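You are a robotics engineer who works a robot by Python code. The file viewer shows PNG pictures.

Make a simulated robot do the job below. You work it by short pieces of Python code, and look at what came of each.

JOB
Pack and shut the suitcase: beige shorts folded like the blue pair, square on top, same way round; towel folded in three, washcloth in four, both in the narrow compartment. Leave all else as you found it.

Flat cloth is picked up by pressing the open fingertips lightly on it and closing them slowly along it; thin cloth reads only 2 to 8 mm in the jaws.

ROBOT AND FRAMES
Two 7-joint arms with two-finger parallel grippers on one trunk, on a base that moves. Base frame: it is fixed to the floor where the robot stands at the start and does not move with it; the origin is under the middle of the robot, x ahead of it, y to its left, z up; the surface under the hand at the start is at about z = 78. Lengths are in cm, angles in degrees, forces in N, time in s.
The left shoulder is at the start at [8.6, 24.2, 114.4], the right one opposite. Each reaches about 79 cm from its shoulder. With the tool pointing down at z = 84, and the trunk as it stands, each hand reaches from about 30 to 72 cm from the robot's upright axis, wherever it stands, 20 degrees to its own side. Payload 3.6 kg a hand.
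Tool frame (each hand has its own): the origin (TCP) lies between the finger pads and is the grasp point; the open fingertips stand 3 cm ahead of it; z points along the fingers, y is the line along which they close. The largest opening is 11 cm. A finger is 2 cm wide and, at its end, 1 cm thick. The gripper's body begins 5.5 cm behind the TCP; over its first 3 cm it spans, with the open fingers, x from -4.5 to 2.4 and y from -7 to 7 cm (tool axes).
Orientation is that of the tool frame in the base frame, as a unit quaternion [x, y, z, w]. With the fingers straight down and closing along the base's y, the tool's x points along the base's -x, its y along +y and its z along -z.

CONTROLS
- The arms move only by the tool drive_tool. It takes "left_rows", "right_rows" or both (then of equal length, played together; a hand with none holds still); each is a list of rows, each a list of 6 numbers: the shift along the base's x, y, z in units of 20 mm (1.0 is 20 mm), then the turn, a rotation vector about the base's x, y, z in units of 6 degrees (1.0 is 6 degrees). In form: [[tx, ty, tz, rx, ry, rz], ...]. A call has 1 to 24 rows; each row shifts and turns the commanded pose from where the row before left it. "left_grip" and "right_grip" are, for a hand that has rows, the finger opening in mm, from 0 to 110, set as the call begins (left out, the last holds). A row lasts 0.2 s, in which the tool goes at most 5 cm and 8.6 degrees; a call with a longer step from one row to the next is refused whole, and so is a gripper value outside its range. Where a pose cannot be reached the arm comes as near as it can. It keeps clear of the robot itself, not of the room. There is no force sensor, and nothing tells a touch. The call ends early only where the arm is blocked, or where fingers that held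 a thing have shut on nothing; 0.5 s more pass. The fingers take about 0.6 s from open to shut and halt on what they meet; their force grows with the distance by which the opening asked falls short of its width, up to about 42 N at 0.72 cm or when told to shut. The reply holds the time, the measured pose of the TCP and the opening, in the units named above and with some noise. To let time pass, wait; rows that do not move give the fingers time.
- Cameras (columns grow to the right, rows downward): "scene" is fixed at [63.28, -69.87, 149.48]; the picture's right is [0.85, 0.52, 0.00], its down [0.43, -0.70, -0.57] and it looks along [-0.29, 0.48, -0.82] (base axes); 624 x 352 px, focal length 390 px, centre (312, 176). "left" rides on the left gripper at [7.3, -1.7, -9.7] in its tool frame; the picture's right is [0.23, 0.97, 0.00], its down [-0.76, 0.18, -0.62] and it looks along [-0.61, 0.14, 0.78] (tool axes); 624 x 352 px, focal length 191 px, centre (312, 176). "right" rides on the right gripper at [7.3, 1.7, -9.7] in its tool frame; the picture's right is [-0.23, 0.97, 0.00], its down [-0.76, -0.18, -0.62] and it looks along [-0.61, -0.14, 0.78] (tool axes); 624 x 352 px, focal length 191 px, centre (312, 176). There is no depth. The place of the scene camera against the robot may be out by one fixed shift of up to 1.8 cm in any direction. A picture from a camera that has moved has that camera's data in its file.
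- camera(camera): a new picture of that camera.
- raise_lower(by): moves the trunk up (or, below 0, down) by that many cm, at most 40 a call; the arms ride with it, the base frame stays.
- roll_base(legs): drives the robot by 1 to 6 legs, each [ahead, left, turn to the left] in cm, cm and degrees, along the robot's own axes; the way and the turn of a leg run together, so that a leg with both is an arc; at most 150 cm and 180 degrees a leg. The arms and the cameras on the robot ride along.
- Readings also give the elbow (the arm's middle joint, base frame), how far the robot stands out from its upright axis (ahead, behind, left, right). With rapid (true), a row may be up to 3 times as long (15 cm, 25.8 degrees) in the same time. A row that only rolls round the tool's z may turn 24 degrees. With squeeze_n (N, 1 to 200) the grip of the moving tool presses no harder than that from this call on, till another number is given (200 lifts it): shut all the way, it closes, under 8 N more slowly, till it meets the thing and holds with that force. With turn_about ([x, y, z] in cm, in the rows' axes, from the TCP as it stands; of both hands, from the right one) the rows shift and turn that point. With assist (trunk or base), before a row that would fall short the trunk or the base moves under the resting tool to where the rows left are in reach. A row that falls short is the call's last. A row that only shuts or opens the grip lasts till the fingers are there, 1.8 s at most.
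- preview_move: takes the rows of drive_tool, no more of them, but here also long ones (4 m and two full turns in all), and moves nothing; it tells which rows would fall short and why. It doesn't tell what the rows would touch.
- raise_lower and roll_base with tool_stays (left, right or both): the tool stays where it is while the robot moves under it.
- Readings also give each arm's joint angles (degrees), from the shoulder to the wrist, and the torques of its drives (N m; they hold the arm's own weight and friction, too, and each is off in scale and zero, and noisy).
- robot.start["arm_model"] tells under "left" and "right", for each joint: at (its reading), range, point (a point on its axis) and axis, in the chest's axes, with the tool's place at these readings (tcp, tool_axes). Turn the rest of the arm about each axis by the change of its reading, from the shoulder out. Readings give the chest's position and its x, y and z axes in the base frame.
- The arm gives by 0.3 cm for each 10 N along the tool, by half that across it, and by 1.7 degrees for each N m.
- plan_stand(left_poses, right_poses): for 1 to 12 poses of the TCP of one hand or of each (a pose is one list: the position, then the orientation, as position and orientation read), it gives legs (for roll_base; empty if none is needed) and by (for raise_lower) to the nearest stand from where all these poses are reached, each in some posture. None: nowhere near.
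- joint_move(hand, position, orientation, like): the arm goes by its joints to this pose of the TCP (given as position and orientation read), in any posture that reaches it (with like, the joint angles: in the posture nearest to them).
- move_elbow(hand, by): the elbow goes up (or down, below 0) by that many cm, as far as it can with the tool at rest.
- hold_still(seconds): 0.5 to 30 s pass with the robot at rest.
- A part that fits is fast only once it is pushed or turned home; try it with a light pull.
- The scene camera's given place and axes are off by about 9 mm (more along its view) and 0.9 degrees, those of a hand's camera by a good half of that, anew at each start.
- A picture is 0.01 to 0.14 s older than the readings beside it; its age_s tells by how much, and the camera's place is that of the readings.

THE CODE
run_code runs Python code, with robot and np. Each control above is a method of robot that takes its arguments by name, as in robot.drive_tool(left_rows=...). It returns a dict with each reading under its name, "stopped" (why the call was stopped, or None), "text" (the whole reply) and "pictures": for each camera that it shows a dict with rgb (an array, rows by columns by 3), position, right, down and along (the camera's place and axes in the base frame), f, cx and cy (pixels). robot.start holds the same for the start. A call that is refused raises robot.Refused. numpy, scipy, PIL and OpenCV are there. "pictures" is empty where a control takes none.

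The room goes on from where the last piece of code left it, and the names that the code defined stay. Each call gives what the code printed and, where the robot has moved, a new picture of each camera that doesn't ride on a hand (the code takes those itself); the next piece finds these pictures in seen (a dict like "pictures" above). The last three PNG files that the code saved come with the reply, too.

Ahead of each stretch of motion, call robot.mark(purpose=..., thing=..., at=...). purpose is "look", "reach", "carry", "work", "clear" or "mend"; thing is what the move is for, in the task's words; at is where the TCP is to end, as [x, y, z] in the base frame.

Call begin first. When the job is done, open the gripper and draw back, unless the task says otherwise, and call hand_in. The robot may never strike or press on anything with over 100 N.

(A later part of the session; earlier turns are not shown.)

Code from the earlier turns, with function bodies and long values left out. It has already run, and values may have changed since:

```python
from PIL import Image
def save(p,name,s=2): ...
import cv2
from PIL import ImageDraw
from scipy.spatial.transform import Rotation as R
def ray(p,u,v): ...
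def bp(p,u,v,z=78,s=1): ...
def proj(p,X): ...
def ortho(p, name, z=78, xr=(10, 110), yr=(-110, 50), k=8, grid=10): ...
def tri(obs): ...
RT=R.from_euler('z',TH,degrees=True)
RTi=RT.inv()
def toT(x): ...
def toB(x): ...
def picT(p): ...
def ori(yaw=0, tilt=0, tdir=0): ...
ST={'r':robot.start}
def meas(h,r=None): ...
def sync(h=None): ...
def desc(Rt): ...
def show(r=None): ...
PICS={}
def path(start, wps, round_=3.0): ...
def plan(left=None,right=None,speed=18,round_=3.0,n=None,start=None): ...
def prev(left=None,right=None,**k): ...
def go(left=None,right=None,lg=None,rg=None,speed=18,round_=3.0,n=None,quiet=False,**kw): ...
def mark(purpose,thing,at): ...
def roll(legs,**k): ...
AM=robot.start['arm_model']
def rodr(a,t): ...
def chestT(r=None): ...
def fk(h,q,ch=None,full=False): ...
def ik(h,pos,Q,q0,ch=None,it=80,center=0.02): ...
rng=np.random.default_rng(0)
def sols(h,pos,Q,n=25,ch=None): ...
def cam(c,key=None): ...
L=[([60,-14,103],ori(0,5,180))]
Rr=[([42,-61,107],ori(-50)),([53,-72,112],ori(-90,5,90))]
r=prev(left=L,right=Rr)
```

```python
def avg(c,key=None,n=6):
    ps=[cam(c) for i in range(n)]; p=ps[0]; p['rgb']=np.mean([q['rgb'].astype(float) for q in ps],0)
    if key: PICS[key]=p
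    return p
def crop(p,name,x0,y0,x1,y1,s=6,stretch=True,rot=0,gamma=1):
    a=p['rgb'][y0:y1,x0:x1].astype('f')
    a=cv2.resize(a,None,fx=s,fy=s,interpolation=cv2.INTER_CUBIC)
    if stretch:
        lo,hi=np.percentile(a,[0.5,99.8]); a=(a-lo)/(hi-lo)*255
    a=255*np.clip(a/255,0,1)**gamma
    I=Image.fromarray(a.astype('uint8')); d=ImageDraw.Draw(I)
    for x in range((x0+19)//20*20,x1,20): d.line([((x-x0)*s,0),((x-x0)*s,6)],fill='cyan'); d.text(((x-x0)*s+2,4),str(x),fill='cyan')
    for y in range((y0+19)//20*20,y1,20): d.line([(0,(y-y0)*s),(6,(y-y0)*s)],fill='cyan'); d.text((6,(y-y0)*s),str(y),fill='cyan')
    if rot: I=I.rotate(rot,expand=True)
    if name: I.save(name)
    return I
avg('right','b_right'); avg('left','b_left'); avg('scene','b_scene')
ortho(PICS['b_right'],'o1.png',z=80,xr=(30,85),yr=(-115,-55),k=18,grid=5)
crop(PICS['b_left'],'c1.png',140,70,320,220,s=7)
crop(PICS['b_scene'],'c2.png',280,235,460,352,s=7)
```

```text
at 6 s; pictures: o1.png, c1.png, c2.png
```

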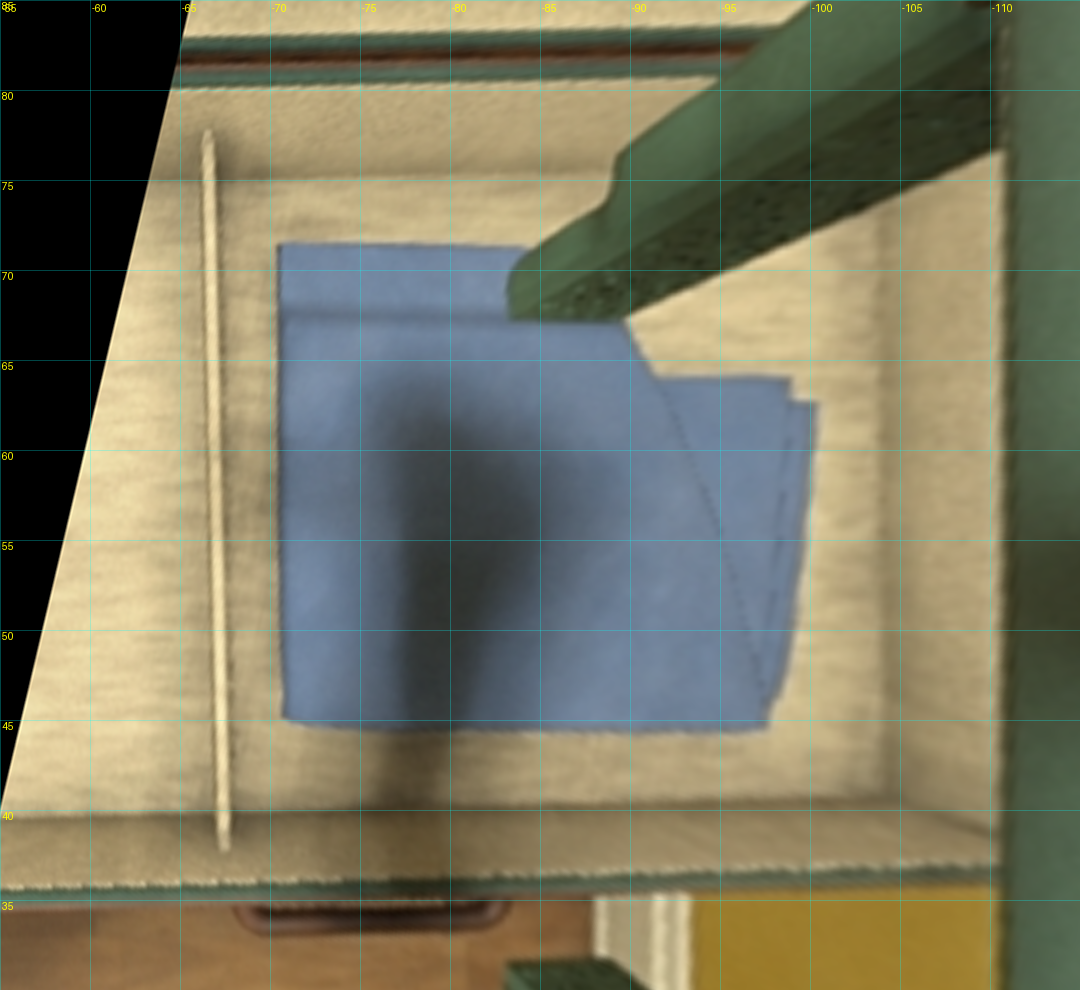

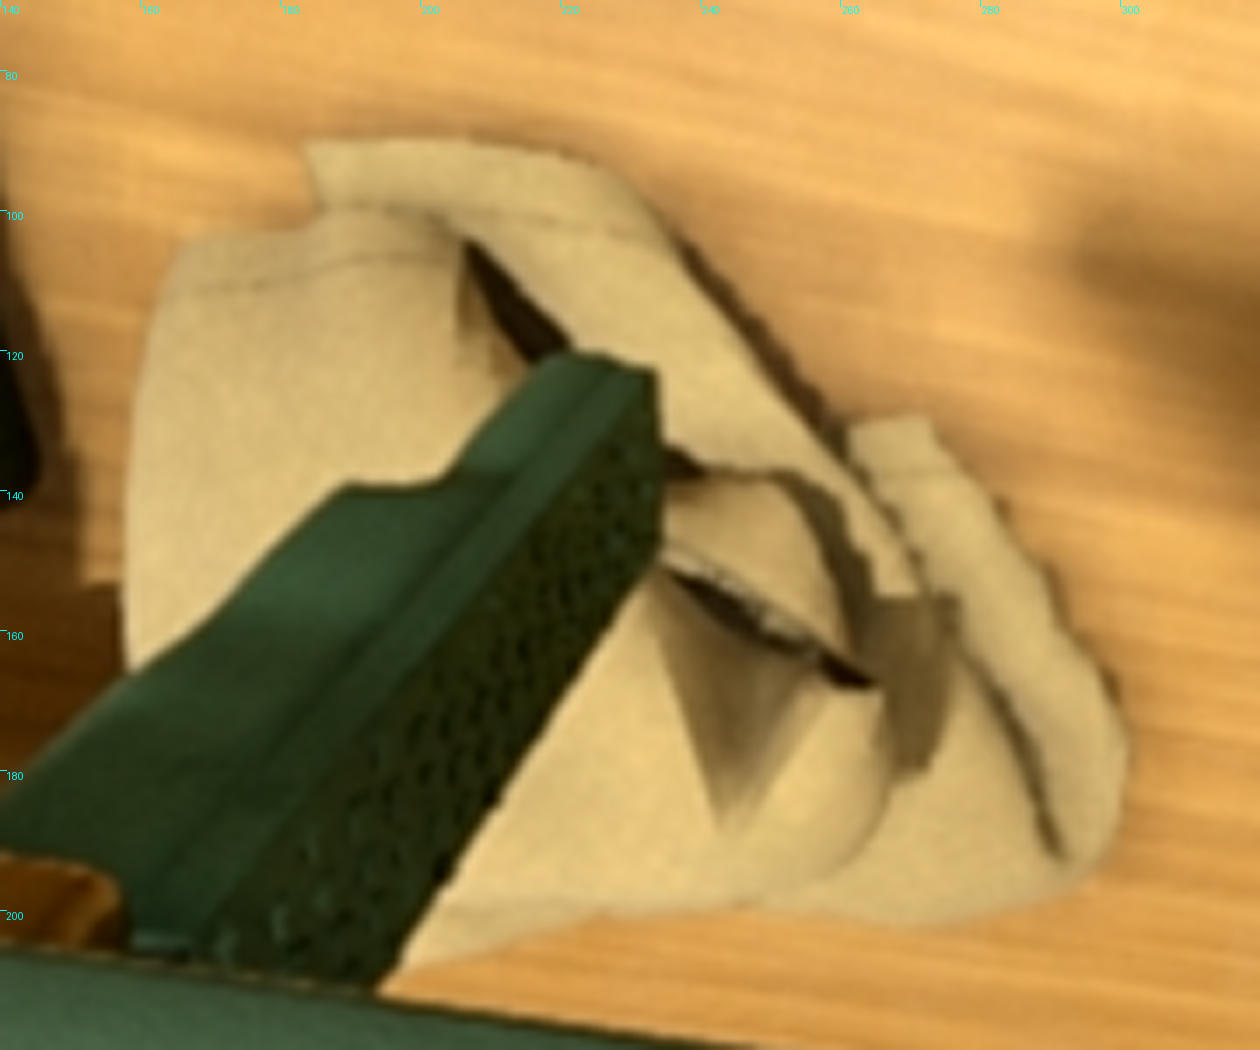

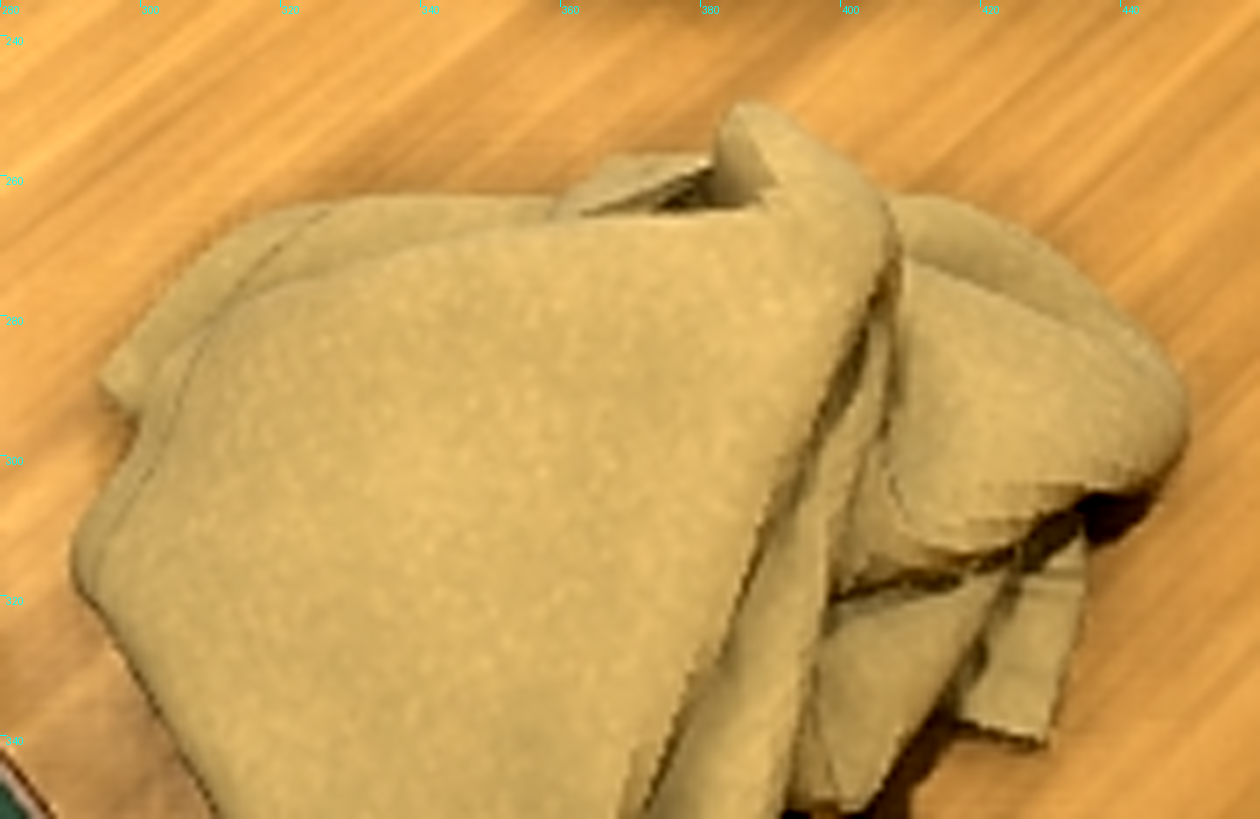

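```python
crop(PICS['b_right'],'c1.png',265,45,425,205,s=7)
def corners_white(p,approx,z=78.2,w=5):
    out=[]
    g=p['rgb'].astype('f'); g=(g[...,2]/(g[...,0]+1)).astype('f')
    return g
W={'NR':{'s0_scene':(722/2,211/2),'s0_left':(611/2,108/2),'s0_right':(1026/2,184/2),'a_left':(1013/2,122/2)},
   'FR':{'s0_scene':(885/2,366/2),'s0_left':(456/2,355/2),'b_left':(795/2,289/2)},
   'FL':{'s0_scene':(1050/2,256/2),'s0_left':(657/2,451/2),'s0_right':(1029/2,437/2),'a_left':(983/2,436/2),'b_left':(1016/2,353/2)},
   'NL':{'s0_scene':(881/2,126/2),'s0_left':(845/2,308/2)}}
for k,o in W.items():
    print(k,[(n,bp(PICS[n],*uv,78.2)[:2]) for n,uv in o.items()])
    ob=[(PICS[n],*uv) for n,uv in o.items() if 'left' in n]
    if len(ob)>1: print('   tri left',tri(ob))
save(PICS['a_right'],'ar.png')
ortho(PICS['a_right'],'o2.png',z=80,xr=(30,85),yr=(-115,-40),k=14,grid=5)
```

```text
NR [('s0_scene', array([36.1 ,  9.37])), ('s0_left', array([36.86,  7.41])), ('s0_right', array([38.15,  8.51])), ('a_left', array([36.39,  7.91]))]
   tri left (array([36.62,  7.36, 78.88]), [array([ 0.4, -1.3]), array([-0.7,  1.4])])
FR [('s0_scene', array([64.54,  6.96])), ('s0_left', array([65.84,  5.15])), ('b_left', array([65.08,  5.53]))]
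   tri left (array([64.88,  5.12, 79.05]), [array([-0.1, -0.5]), array([0.3, 0.5])])
FL [('s0_scene', array([66.79, 34.87])), ('s0_left', array([67.57, 33.83])), ('s0_right', array([69.76, 34.79])), ('a_left', array([67.21, 34.55])), ('b_left', array([66.82, 34.29]))]
   tri left (array([66.46, 32.95, 79.18]), [array([ 0.1, -0.3]), array([-0. ,  0.2]), array([0.2, 0.1])])
NL [('s0_scene', array([38.2 , 37.62])), ('s0_left', array([38.58, 36.24]))]
at 6 s; pictures: c1.png, ar.png, o2.png
```

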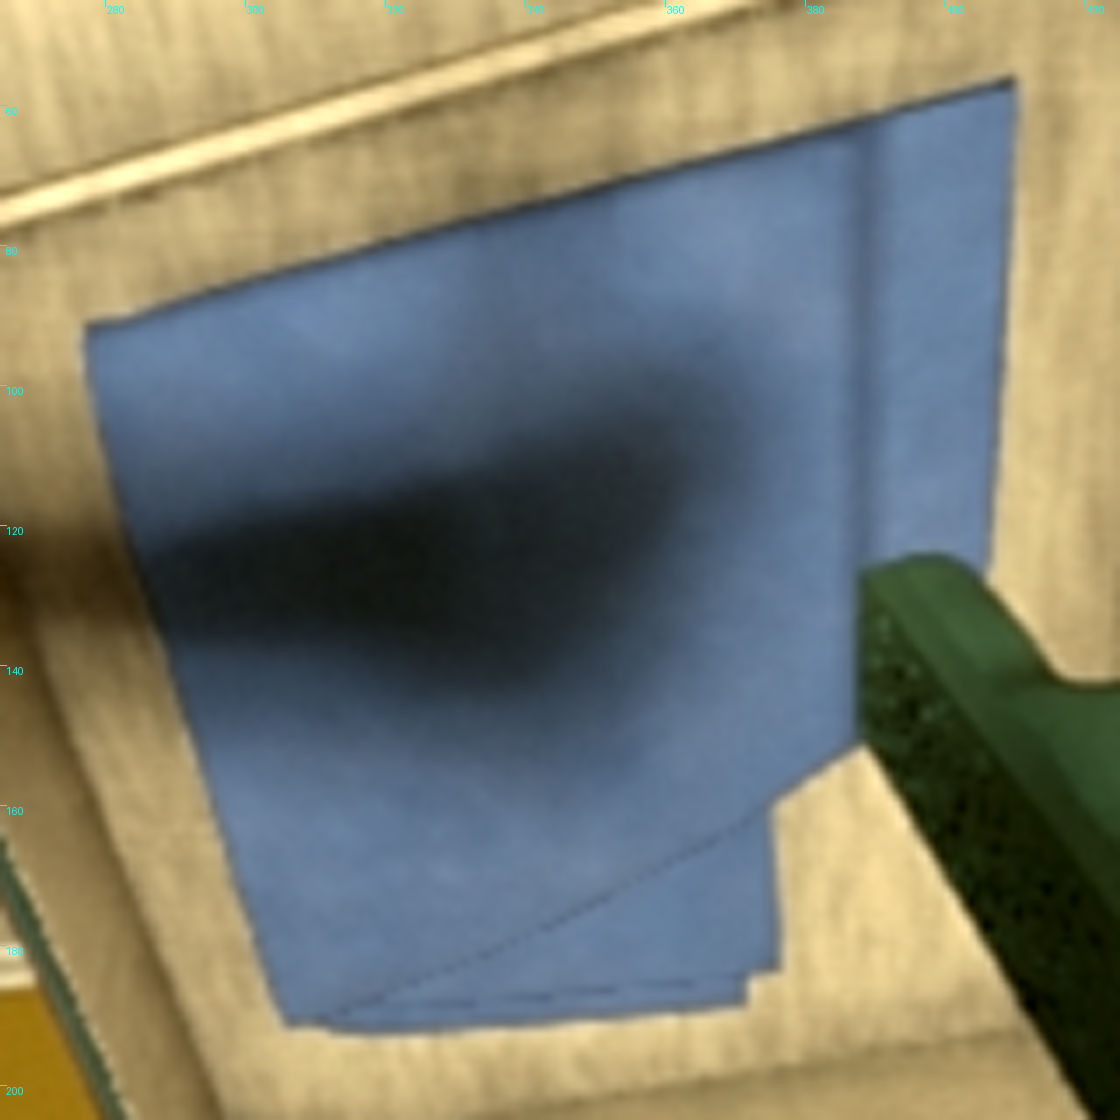

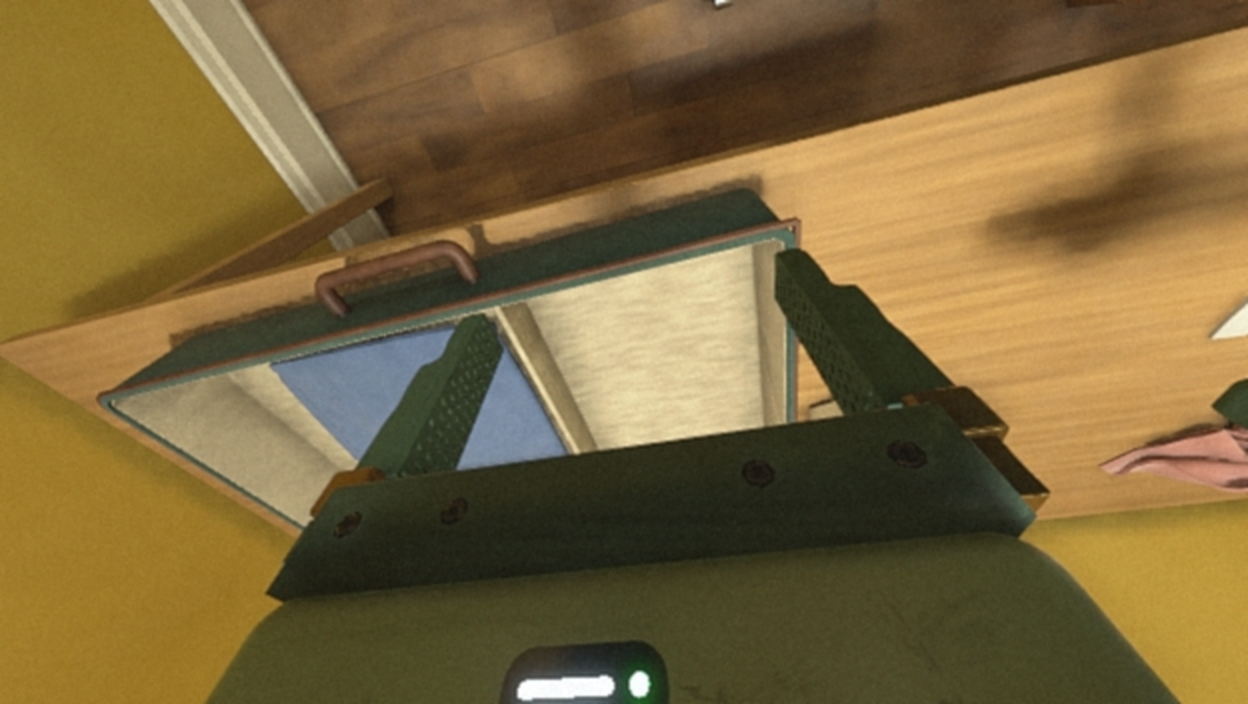

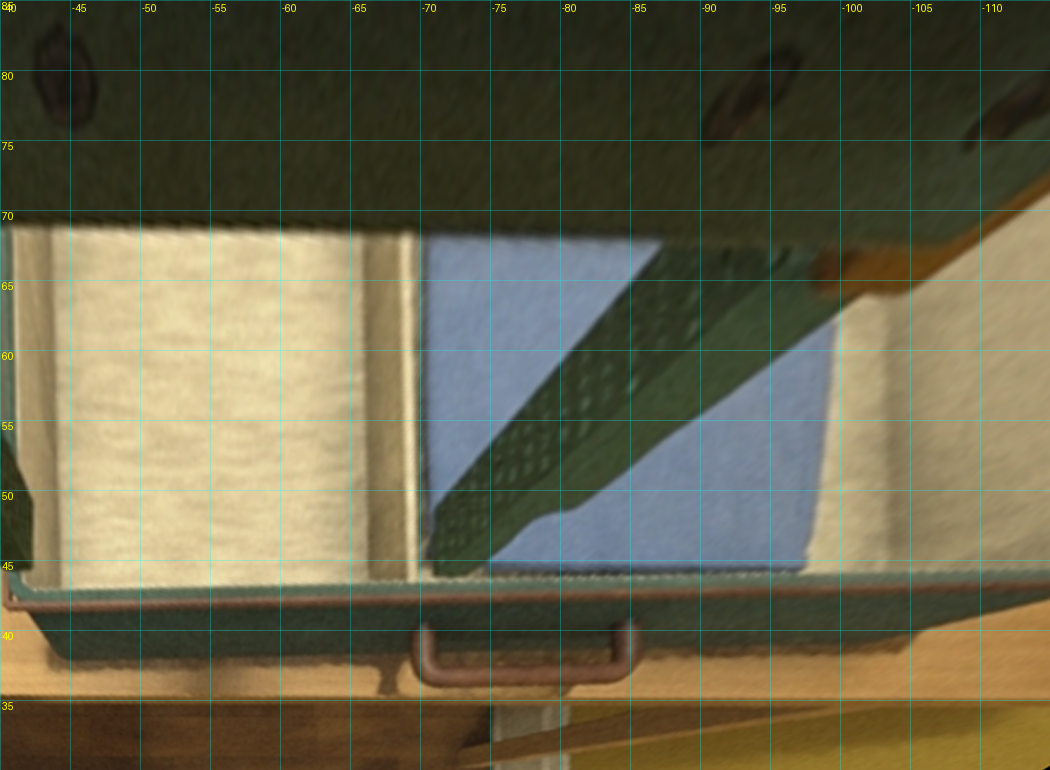

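```python
mark('reach','washcloth',[60,22,103])
roll([[0,36,0]])
avg('left','c_left'); avg('right','c_right')
save(PICS['c_left'],'l.png'); save(PICS['c_right'],'r.png')
YW=-4
gl=[64,29,81];gr=[62.5,9.5,81]
L=[([62,29,88],ori(YW,15,180)),(gl,None),([52,30,92],ori(YW,10,0)),([38,31,82],ori(YW,35,0))]
Rr=[([58,-10,100],ori(-45)),([61,9.5,88],ori(YW,15,180)),(gr,None),([50,10,92],ori(YW,10,0)),([36.5,11,82],ori(YW,35,0))]
prev(left=L); prev(right=Rr)
for pos,Q in[([65,9.5,80.7],ori(YW,15,180)),([36,11,82],ori(YW,35,0))]:
    for q,el in sols('right',pos,Q,14): print(pos,np.round(q),np.round(el))
```

```text
t 8.8 stopped None base [ 5.45 19.56] 0.0 chest [ 12.09  19.9  114.79]
  left [ 60.09  22.23 103.  ] yaw 0.3 tilt 4.8 dir 176 open 10.99 J [117.2, 7.4, -102.9, 68.2, -101.7, 108.5, -156.2] elb [ 44.26  45.17 122.8 ]
  right [ 53.21 -35.76 112.12] yaw -89.9 tilt 4.9 dir 89 open 10.99 J [-16.0, 134.0, 0.9, 64.3, -67.6, 101.4, -140.0] elb [ 26.21 -26.74 132.51]
left hand would fall short: row 6, 7, 16, 17 (row 6: joint 7 at its end (1 is at the shoulder); short by 2.1 cm and 0.0 degrees; the last pose is in reach with the trunk moved by 5.0 cm; with assist the robot looks for a place from which the rows are in reach)
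right hand would fall short: row 11, 12, 13, 14, 15, 21, 22, 23, 24 (row 11: joint 1, 2 at its end (1 is at the shoulder); short by 1.1 cm and 2.0 degrees; the last pose is in reach with the trunk moved by 10.0 cm; with assist the robot looks for a place from which the rows are in reach)
[36, 11, 82] [ -17.   -2.  -40.  142.   -3. -105.   59.] [ 2. -1. 86.]
[36, 11, 82] [-29. -18. -33. 142. 116.  88. 163.] [-3.  7. 90.]
[36, 11, 82] [  46.   29.  -92.  142.  119.  149. -145.] [ 31. -17.  91.]
[36, 11, 82] [ 111.  -10. -144.  142.   68. -101. -158.] [ 44.   3. 118.]
at 9 s; pictures: scene, l.png, r.png
```

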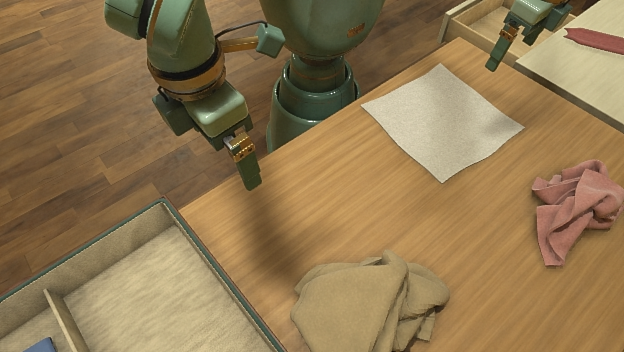

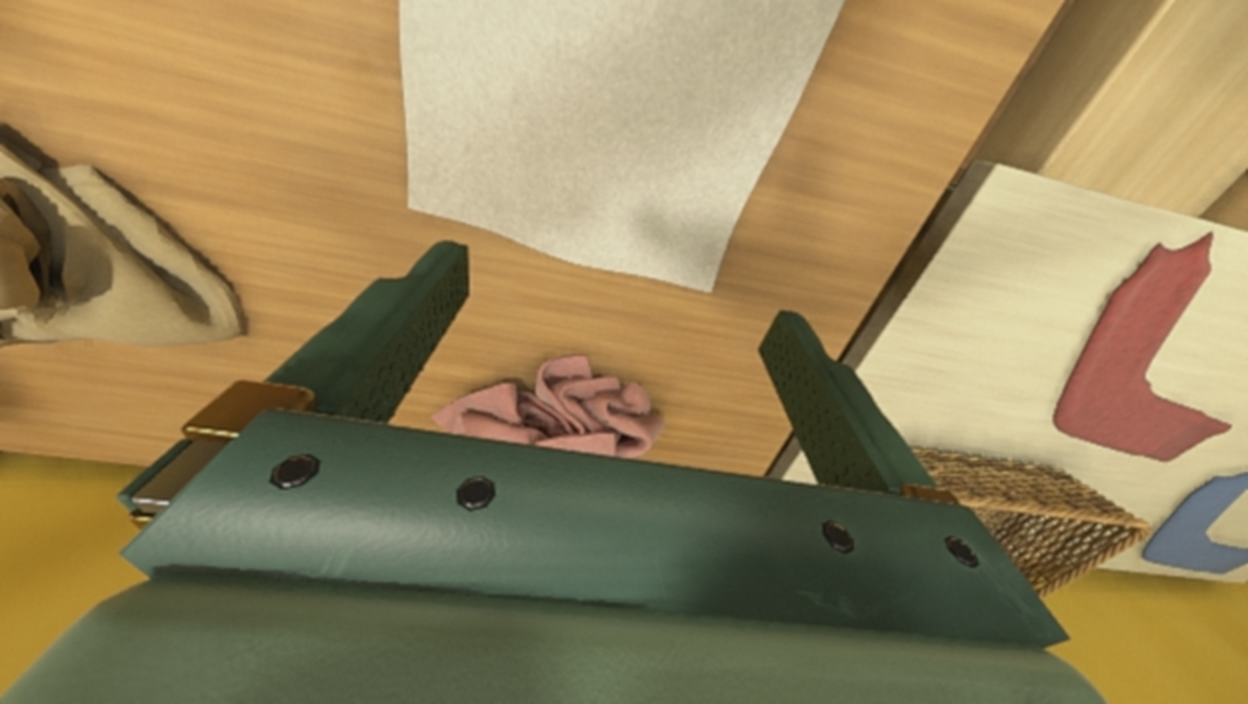

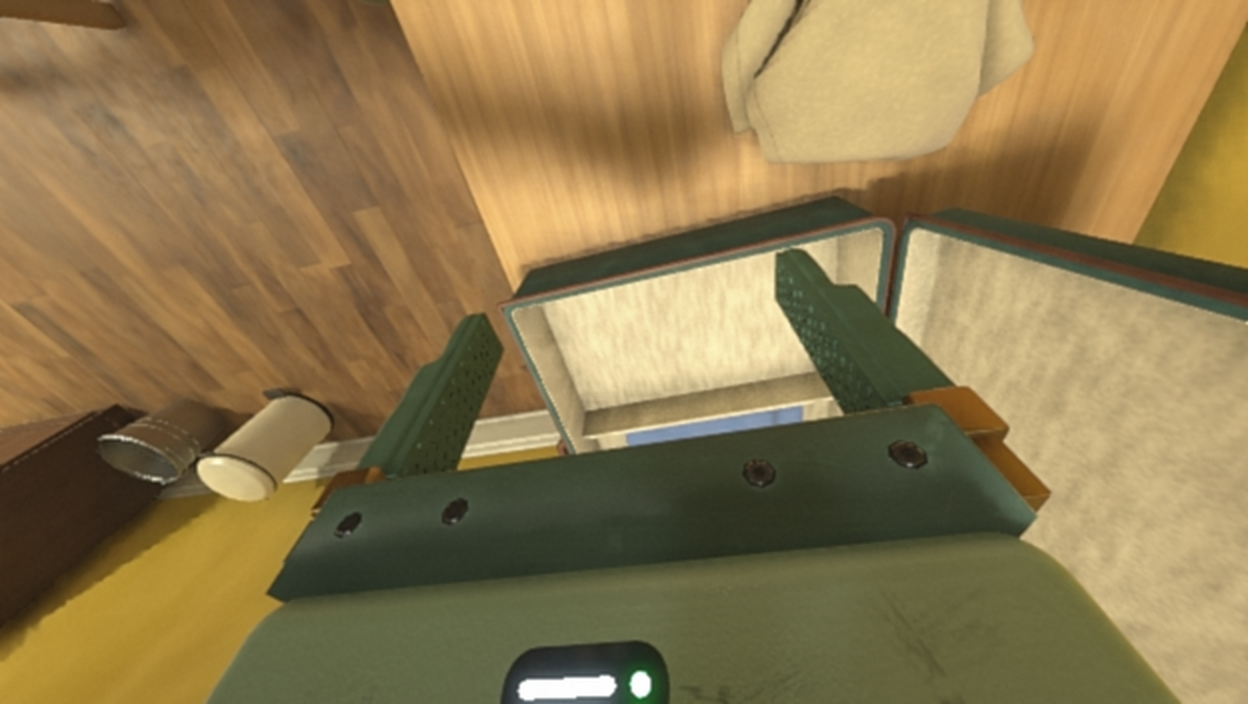

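```python
def segd(p1,q1,p2,q2):
    t=np.linspace(0,1,12)[:,None]; A=p1+(q1-p1)*t; B=p2+(q2-p2)*t
    return np.linalg.norm(A[:,None]-B[None],axis=-1).min()
def caps(h,q,ch=None):
    p,Rt,pts,axs=fk(h,q,ch,True); x,y,z=Rt.T; w=p-19*z; sg=1 if h=='right' else -1
    return [(pts[1],pts[3],6.5),(pts[3],w,5.8),(w,p-11*z,5.0),(p-7*z-1*x-4*y,p-7*z-1*x+4*y,3.5),(p-5*z,p+2*z,1.5),(p-10.5*z+7.8*x+sg*1.7*y,p-13*z+5*x,2.8)]
def clear(ql,qr,ch=None):
    return min(segd(a[0],a[1],b[0],b[1])-a[2]-b[2] for a in caps('left',ql,ch) for b in caps('right',qr,ch))
def simpath(h,start,wps,q0,n=16,ch=None):
    f,L=path(start,wps); q=np.array(q0,float); out=[]
    for t in np.linspace(0,1,n):
        p,Q=f(t); q,e,el=ik(h,p,Q,q,ch,it=30); out.append((q.copy(),e,el))
    return out
def rep(h,o):
    Qs=np.array([a[0] for a in o]); m=AM[h]['rg']
    print('  ',h,'maxerr %.2f'%max(a[1] for a in o),'margin',np.round(np.minimum(Qs-m[:,0],m[:,1]-Qs).min(0)),'q0',np.round(Qs[0]),'q1',np.round(Qs[-1]))
cl=PICS['c_left']; print(bp(cl,408,208,78.2,2),bp(cl,712,292,78.2,2))
print(tri([(cl,204,104),(PICS['b_left'],795/2,289/2),(PICS['s0_left'],228,177.5)]))
def foldw(u0,u1,t0,t1,yaw):
    return ([u0,7.5,81],ori(yaw,t0,86)),[([(u0+u1)/2,20,93],ori(yaw,0)),([u1,34,82],ori(yaw,t1,-94))]
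QL=[98,31,-111,90,-115,80,-53];QRf=[77,36,-81,90,103,-103,-4]
for t0,t1 in[(25,30),(15,25),(0,0)]:
  for nm,(ul,ur) in dict(leftfar=((61,63),(40,42)),rightfar=((40,42),(61,63))).items():
    a=simpath('left',*foldw(*ul,t0,t1,86),QL); b=simpath('right',*foldw(*ur,t0,t1,86),QRf)
    print(nm,t0,t1,'clear',np.round([clear(x[0],y[0]) for x,y in zip(a,b)])); rep('left',a); rep('right',b)
```

```text
[65.58  4.77 78.2 ] [67.28 33.57 78.2 ]
(array([65.08,  5.15, 78.95]), [array([ 0.2, -1.4]), array([-0.2,  1.2]), array([-0.1, -0.1])])
leftfar 25 30 clear [15. 14. 10.  7.  5.  5.  5.  6.  5.  5.  5.  4.  4.  3.  2.  3.]
   left maxerr 23.03 margin [62.  0. 23.  6. 42. 56. 87.] q0 [  85.  -23. -124.   10. -119.  107.  -75.] q1 [ 83.  34. -91.  71. -92.  71. -85.]
   right maxerr 12.91 margin [ 66.   0.  42.  13.  33.  22. 118.] q0 [ 53.  53. -73. 131.  83. -79.   8.] q1 [  78.  -23.  -99.   48.  128. -142.   54.]
rightfar 25 30 clear [ 1.  2.  3.  4.  5.  5.  5.  5.  5.  4.  2.  4.  5.  7. 10. 12.]
   left maxerr 7.81 margin [ 54.   0.  28.  15.  38.  53. 124.] q0 [  93.  -23. -117.   66. -122.  111.  -34.] q1 [  68.   58.  -86.  125. -120.   64.  -48.]
   right maxerr 27.67 margin [ 79.   0.  67.  11.  49.  38. 152.] q0 [ 64.  31. -62.  81. 102. -88. -20.] q1 [  80.  -20.  -55.   17.   61. -126.    8.]
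leftfar 15 25 clear [13. 10.  8.  4.  5.  5.  6.  6.  5.  5.  5.  5.  4.  3.  3.  2.]
   left maxerr 19.77 margin [62.  0. 28.  8. 45. 62. 91.] q0 [  86.  -23. -119.   10. -114.  100.  -76.] q1 [ 86.  32. -94.  73. -96.  72. -81.]
   right maxerr 8.60 margin [ 66.   0.  44.  14.  37.  29. 121.] q0 [ 62.  48. -81. 130.  86. -91.  21.] q1 [  79.  -23.  -98.   54.  123. -135.   51.]
rightfar 15 25 clear [ 2.  3.  4.  4.  5.  5.  5.  5.  5.  4.  2.  3.  5.  7.  9. 11.]
   left maxerr 1.83 margin [ 54.   0.  29.  15.  37.  70. 128.] q0 [  98.  -23. -117.   76. -112.   94.  -23.] q1 [  73.   56.  -90.  126. -125.   68.  -44.]
   right maxerr 25.67 margin [ 79.   0.  67.  15.  49.  40. 160.] q0 [ 69.  28. -69.  81. 100. -94. -12.] q1 [  80.  -21.  -53.   17.   60. -122.    5.]
leftfar 0 0 clear [7. 4. 4. 5. 5. 6. 6. 6. 6. 5. 5. 5. 5. 5. 5. 4.]
   left maxerr 10.86 margin [62.  0. 36. 12. 52. 74. 97.] q0 [  86.  -23. -106.   14. -112.   90.  -75.] q1 [  97.   22. -111.   73. -110.   81.  -66.]
   right maxerr 0.00 margin [ 67.  11.  46.  17.  46.  58. 124.] q0 [  77.   38.  -96.  127.   95. -103.   37.] q1 [  79.  -12.  -94.   81.  103. -106.   42.]
rightfar 0 0 clear [4. 4. 5. 5. 5. 5. 5. 5. 5. 5. 4. 4. 3. 6. 7. 8.]
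   left maxerr 0.00 margin [ 55.   8.  31.  18.  32.  81. 147.] q0 [  99.  -15. -115.   88. -113.   77.  -12.] q1 [  98.   37. -115.  126. -132.   83.  -25.]
   right maxerr 13.95 margin [ 79.   0.  65.  13.  48.  48. 159.] q0 [  76.   23.  -78.   77.  101. -105.   -0.] q1 [  79.  -23.  -45.   17.   62. -101.  -11.]
at 9 s; pictures: none, as the robot has not moved
```

```python
YW=176
def poseB(pos,Q): return [float(x) for x in toB(pos)],[float(x) for x in (RT*Q).as_quat()]
QL=[97,31,-110,90,-116,81,37];QR=[97,34,-109,90,-117,81,34]
def fw(v0,v1,t0,t1,u0,u1): return ([u0,v0,81],ori(YW,t0,180)),[([(u0+u1)/2,(v0+v1)/2,93],ori(YW,3)),([u1,v1,82],ori(YW,t1,0))]
for t0,t1 in[(10,20),(5,25)]:
    a=simpath('left',*fw(30.5,32,t0,t1,66,39),QL); b=simpath('right',*fw(8.5,10.5,t0,t1,64.5,37),QR)
    print(t0,t1,'clear',np.round([clear(x[0],y[0]) for x,y in zip(a,b)])); rep('left',a); rep('right',b)
L=[([61,26,98],ori(90)),([63,30.5,90],ori(YW,5,180))]
r=prev(left=L)
qh,e,el=ik('right',[61.5,8,91],ori(YW,5,180),QR); print(qh,e,el)
for nm in('left','right'):
    p=PICS['c_'+nm]; pos,Q=p['tcp']
    print(nm,[np.round(2*proj(p,pos+Q.apply([x,y,3]))[0]) for y in(-5.5,5.5) for x in(1,-1)])
```

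```text
10 20 clear [7. 7. 7. 7. 7. 7. 7. 7. 7. 7. 7. 7. 7. 7. 7. 7.]
   left maxerr 0.70 margin [59. 27. 19.  5.  0. 69. 77.] q0 [  91.    4. -108.   37. -104.   95.   -1.] q1 [ 101.   26. -128.  139. -164.   92.   95.]
   right maxerr 0.28 margin [58. 32. 19.  5.  0. 69. 63.] q0 [  93.    9. -109.   47. -103.   93.   13.] q1 [ 101.   17. -128.  139. -164.   95.  109.]
5 25 clear [7. 7. 7. 7. 7. 7. 7. 7. 7. 7. 7. 7. 7. 7. 7. 8.]
   left maxerr 2.89 margin [58. 31.  8.  3.  0. 71. 60.] q0 [  93.    8. -109.   48. -105.   88.    9.] q1 [ 110.   15. -139.  141. -164.   87.  112.]
   right maxerr 1.72 margin [58. 30. 10.  4.  0. 68. 48.] q0 [  94.   12. -109.   56. -106.   87.   22.] q1 [ 109.    7. -137.  140. -164.   91.  124.]
every row is in reach
[ 107.15   20.36 -109.52   75.91 -103.31   93.14   28.19] 1.8506844461732476e-14 [ 44.06 -12.59 116.93]
left [array([478., 246.]), array([478., 295.]), array([771., 307.]), array([749., 347.])]
right [array([485., 306.]), array([506., 346.]), array([775., 245.]), array([774., 294.])]
at 9 s; pictures: scene
```

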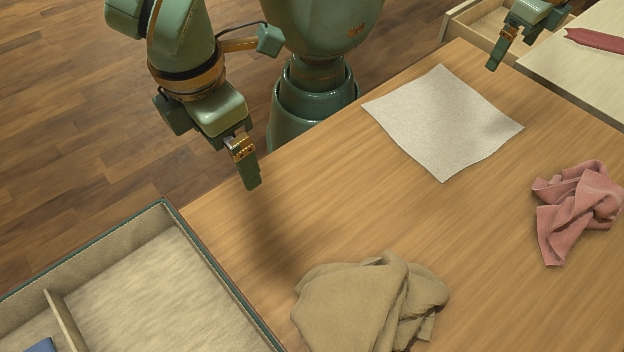

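```python
mark('reach','washcloth, far left corner',[63,30.5,90])
go(left=L,speed=22)
mark('reach','washcloth, far right corner',[61,7,94])
pb,qb=poseB([61,7,94],ori(YW,5,180))
try:
    r=robot.joint_move(hand='right',position=pb,orientation=qb,like=[107,20,-109,76,-103,93,28]); ST['r']=r; sync('right'); show()
except robot.Refused as e: print('refused',e)
avg('left','d_left'); avg('right','d_right')
save(PICS['d_left'],'l.png'); save(PICS['d_right'],'r.png')
```

```text
t 15.1 stopped None base [ 5.45 19.56] 0.0 chest [ 12.09  19.81 114.8 ]
  left [62.9  30.55 89.98] yaw 176.3 tilt 5.1 dir 176 open 10.99 J [96.8, 18.5, -94.1, 69.8, -121.1, 105.5, 14.3] elb [ 44.51  51.09 112.19]
  right [ 53.2  -35.84 112.05] yaw -89.9 tilt 4.9 dir 89 open 10.99 J [-16.0, 134.0, 0.8, 64.3, -67.6, 101.4, -140.0] elb [ 26.21 -26.74 132.51]
t 19.2 stopped None base [ 5.45 19.56] 0.0 chest [ 12.08  19.83 114.82]
  left [62.91 30.57 90.01] yaw 176.2 tilt 5.1 dir 176 open 10.99 J [96.0, 18.5, -92.8, 69.8, -122.8, 106.6, 13.7] elb [ 44.39  51.16 111.91]
  right [60.99  7.02 94.06] yaw 176.0 tilt 4.9 dir -176 open 10.99 J [111.1, 22.6, -109.5, 79.2, -102.4, 95.9, 27.6] elb [ 43.41 -13.83 119.  ]
at 19 s; pictures: scene, l.png, r.png
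```

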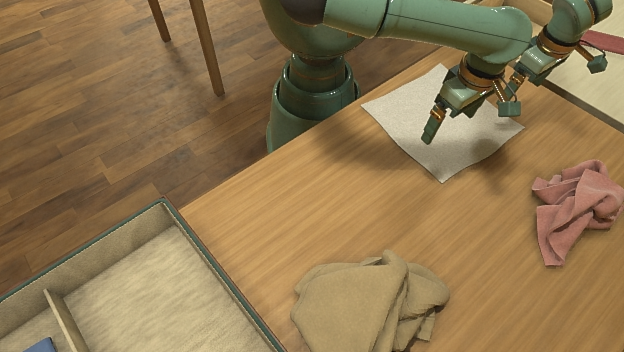

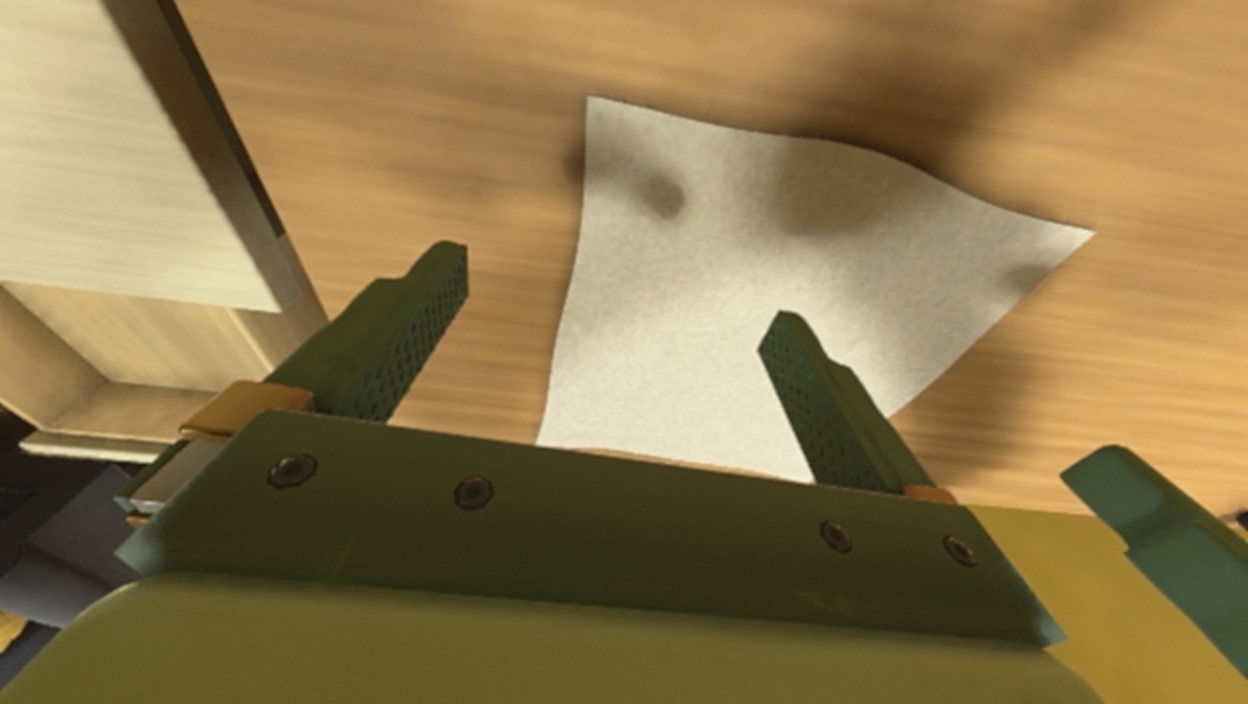

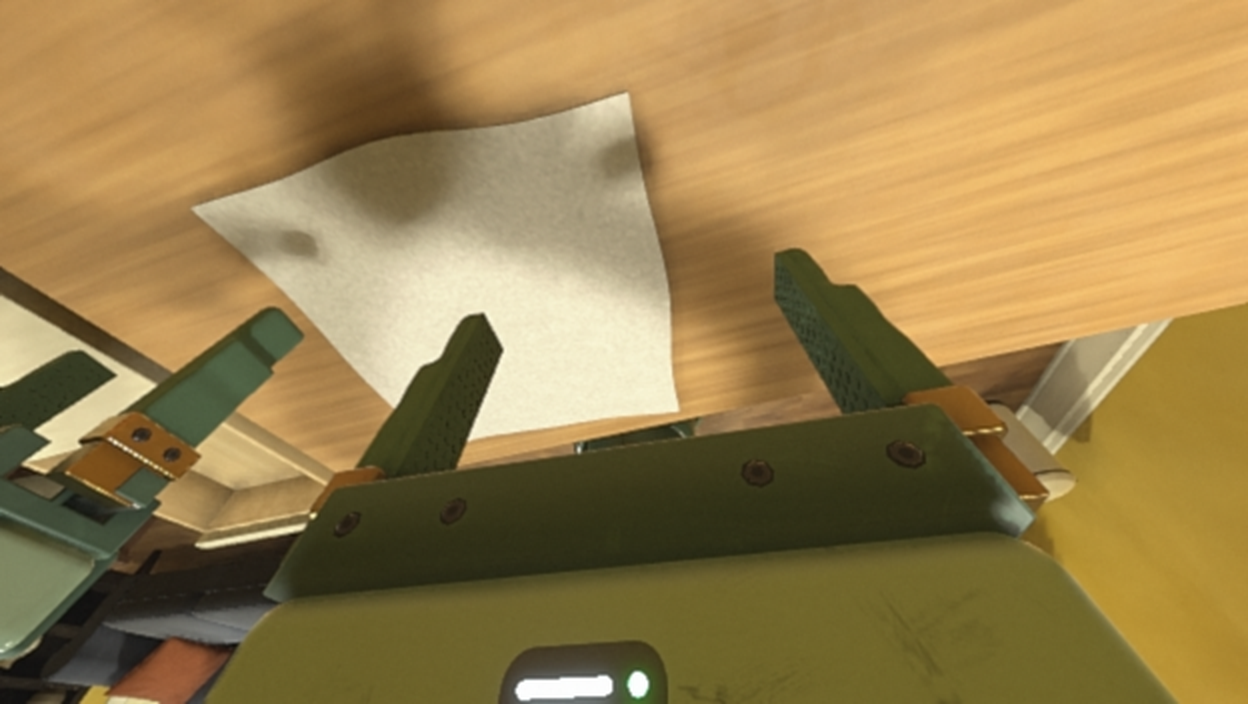

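```python
from scipy.optimize import least_squares
for k in('left','right'):
    PICS['s0_'+k]['tcp']=meas(k,robot.start); PICS['s0_'+k]['cam']=k
PICS['s0_scene']['cam']='scene'
CAL={c:np.zeros(6) for c in('left','right','scene')}
def corr(p,d=None,sh=(0,0,0)):
    raw=p.get('raw',{k:p[k] for k in('position','right','down','along')})
    d=CAL[p['cam']] if d is None else d
    M=np.array([raw['right'],raw['down'],raw['along']]).T
    q=dict(p); q['raw']=raw; q['position']=raw['position']+M@d[:3]+np.array(sh)
    M2=M@R.from_rotvec(np.radians(d[3:])).as_matrix()
    q['right'],q['down'],q['along']=M2.T
    return q
OBS=[('NR','s0_scene',722,211),('NR','s0_left',611,108),('NR','s0_right',1026,184),('NR','a_left',1013,122),('NR','d_right',679,411),
('FR','s0_scene',885,366),('FR','s0_left',456,355),('FR','b_left',795,289),('FR','c_left',408,208),('FR','d_left',1097,232),('FR','d_right',629,92),
('FL','s0_scene',1050,256),('FL','s0_left',657,451),('FL','s0_right',1029,437),('FL','a_left',983,436),('FL','b_left',1016,353),('FL','c_left',712,292),('FL','d_left',587,95),('FL','d_right',190,208),
('NL','s0_scene',881,126),('NL','s0_left',845,308),
('SC','s0_scene',328,393),('SC','s0_right',336,126),('SC','a_right',800,219),('SC','c_right',499,303),
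('DV','s0_scene',91,579),('DV','b_right',475,166),('DV','a_right',512,304),
('DB','s0_right',266,455),('DB','b_right',899,41),
('BW','b_right',820,113),('BN','b_right',555,183),('BN','s0_scene',100,675)]
OBS=[o for o in OBS if o[0] not in('BW',) and not(o[0]=='DV' and o[1]=='a_right')]
X0=dict(NR=[37,7.5,78.2],FR=[65,5.5,78.2],FL=[67,34,78.2],NL=[38.5,36.5,78.2],SC=[37.3,-42.3,88.7],DV=[40,-66.5,86],DB=[75,-66,86],BN=[45,-70.5,80])
names=list(X0); views=sorted({o[1] for o in OBS if 'scene' not in o[1]})
TIP={'left':[(467,245),(469,293),(781,312),(759,350)],'right':[(484,313),(503,349),(777,253),(775,297)]}
SCR={'left':[(293,469),(474,492),(836,536),(959,549)],'right':[(346,523),(453,510),(758,472),(906,453)]}
def unpack(x):
    d={'left':x[:6],'right':x[6:12],'scene':x[12:18]}; X=dict(zip(names,x[18:18+3*len(names)].reshape(-1,3))); o=18+3*len(names)
    return d,X,dict(zip(views,x[o:o+3*len(views)].reshape(-1,3))),x[o+3*len(views):]
def res(x):
    d,X,sh,g=unpack(x); out=[]
    for n,v,a,b in OBS:
        p=corr(PICS[v],d[PICS[v]['cam']],sh.get(v,(0,0,0))); out+=list((proj(p,X[n])[0]-[a/2,b/2])/0.6)
    for c in('left','right'):
        p=corr(PICS['c_'+c],d[c]); pos,Q=p['tcp']
        for (y,xx),o in zip([(y,xx) for y in(-5.5,5.5) for xx in(g[4],-g[4])],TIP[c]): out+=list((proj(p,pos+Q.apply([xx,y,3]))[0]-np.array(o)/2)/1.5)
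        for y,o in zip([-g[0],-g[1],g[1],g[0]],SCR[c]): out+=list((proj(p,pos+Q.apply([g[2],y,g[3]]))[0]-np.array(o)/2)/1.0)
        out+=list(d[c]/[.3,.3,.5,.35,.35,.35])
    out+=list(d['scene']/[1,1,1.2,.6,.6,.6])
    for v in views: out+=list(sh[v]/0.15)
    out+=[(X[n][2]-X['NR'][2])/0.03 for n in('FR','FL','NL')]+[(X['DV'][2]-X['DB'][2])/0.1]
    return np.array(out)
x0=np.concatenate([np.zeros(18),np.ravel([X0[n] for n in names]),np.zeros(3*len(views)),[5,3,2.4,-6,1]])
sol=least_squares(res,x0,loss='soft_l1'); d,X,sh,g=unpack(sol.x)
print(d);print(X);print(sh);print(g,sol.cost); print(np.round(res(sol.x)[:2*len(OBS)]*0.6,1))
for c in d: CAL[c]=d[c]
for k in PICS: PICS[k]=corr(PICS[k])
def cam(c,key=None):
    r=robot.camera(camera=c); p=picT(r['pictures'][c]); p['cam']=c
    if c!='scene': p['tcp']=meas(c); p['open']=ST['r'][c+'_opening']
    p=corr(p)
    if key: PICS[key]=p
    return p
```

```text
{'left': array([ 0.09, -0.08,  0.87,  0.12, -0.25,  0.34]), 'right': array([-0.07, -0.16,  0.08,  0.47,  0.38, -0.84]), 'scene': array([ 0.02,  1.74,  0.27,  0.21, -0.19, -0.52])}
{'NR': array([37.16,  7.62, 78.4 ]), 'FR': array([65.24,  5.19, 78.4 ]), 'FL': array([67.18, 33.1 , 78.41]), 'NL': array([39.  , 35.57, 78.4 ]), 'SC': array([ 37.61, -43.12,  87.17]), 'DV': array([ 39.36, -66.84,  83.98]), 'DB': array([ 75.35, -65.6 ,  83.99]), 'BN': array([ 45.15, -70.26,  79.72])}
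{'a_left': array([0.07, 0.19, 0.08]), 'a_right': array([-0.07, -0.11, -0.06]), 'b_left': array([0.02, 0.09, 0.07]), 'b_right': array([-0.02,  0.09, -0.01]), 'c_left': array([-0.11, -0.11, -0.03]), 'c_right': array([-0.13,  0.01,  0.04]), 'd_left': array([0.2 , 0.11, 0.1 ]), 'd_right': array([-0.  , -0.09, -0.28]), 's0_left': array([ 0.08, -0.04,  0.03]), 's0_right': array([-0.01, -0.09, -0.04])}
[ 4.48  2.46  2.33 -6.26  0.91] 22.450073086922572
[-0.1 -0.3 -0.1  0.1 -0.1 -0.1  0.2  0.4  0.4  1.  -0.8  0.5 -0.1 -0.1  0.3  0.1 -0.  -0.4  0.1  0.2 -0.7 -0.3  0.1 -0.2  0.1  0.3  0.1 -0.6  0.1
 -0.2 -0.   0.2 -0.2  0.1 -0.2 -0.2  0.8 -0.3  0.2 -0.  -0.  -0.1  0.8 -0.  -0.2  0.2 -0.2 -0.1 -0.4  0.1 -0.1  0.  -0.  -0.1  0.  -0.   0.   0.
 -0.1 -0.1 -0.   0.1]
at 19 s; pictures: none, as the robot has not moved
```

```python
def T(tip,Q): return (np.array(tip,float)-3*Q.apply([0,0,1]),Q)
def tipof(h): p,Q=meas(h); return p+3*Q.apply([0,0,1])
WC={k:X[k].copy() for k in('NR','FR','FL','NL')}
ev=(WC['FL']-WC['FR']); ev/=np.linalg.norm(ev); eu=np.array([ev[1],-ev[0],0]); print(eu,ev)
Qg=ori(176,8,176)
tl=WC['FL']-3.1*ev-1.3*eu-[0.2,0.1,0]; tr=WC['FR']+3.1*ev-1.3*eu+[0,0.1,0]
def Z(p,z): q=np.array(p,float); q[2]=z; return q
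el_=WC['NL']-5.0*ev+1.3*eu; er_=WC['NR']+5.0*ev+1.3*eu
for te in(25,18):
    Qe=ori(176,te,-4)
    prev(left=[T(Z(tl,78.3),Qg),T(Z(tl-2*ev,78.3),Qg),T(Z((tl-2*ev+el_)/2,90),ori(176,8,0)),T(Z(el_,79.3),Qe)],right=[T(Z(tr,78.3),Qg),T(Z(tr+2*ev,78.3),Qg),T(Z((tr+2*ev+er_)/2,90),ori(176,8,0)),T(Z(er_,79.3),Qe)],n=24)
mark('reach','washcloth, far corners',T(Z(tl,78.3),Qg)[0])
go(left=[T(Z(tl,82),Qg),T(Z(tl,78.7),Qg)],right=[T(Z(tr,83),Qg),T(Z(tr,78.9),Qg)],lg=40,rg=40,speed=12)
print(tipof('left'),tipof('right'),ST['r']['left_joint torques'],ST['r']['right_joint torques'])
save(cam('left'),'l.png'); save(cam('right'),'r.png')
```

```text
[ 1.   -0.07  0.  ] [0.07 1.   0.  ]
every row is in reach
every row is in reach
t 21.0 stopped None base [ 5.45 19.56] 0.0 chest [ 12.08  19.84 114.82]
  left [65.73 29.97 81.67] yaw 176.2 tilt 8.0 dir 175 open 3.98 J [88.0, 7.0, -94.7, 44.2, -120.9, 100.3, 2.9] elb [ 44.57  44.85 107.42]
  right [64.54  8.41 81.81] yaw 175.9 tilt 8.1 dir 173 open 4.03 J [95.0, 10.9, -110.7, 52.8, -101.0, 89.2, 17.1] elb [ 44.84  -7.62 110.4 ]
[65.31 30.   78.7 ] [64.12  8.47 78.84] [19.25, 0.05, 4.42, 0.63, 0.06, 0.03, -0.04] [17.72, 0.44, 5.94, -0.88, -0.02, 0.02, -0.02]
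at 21 s; pictures: scene, l.png, r.png
```

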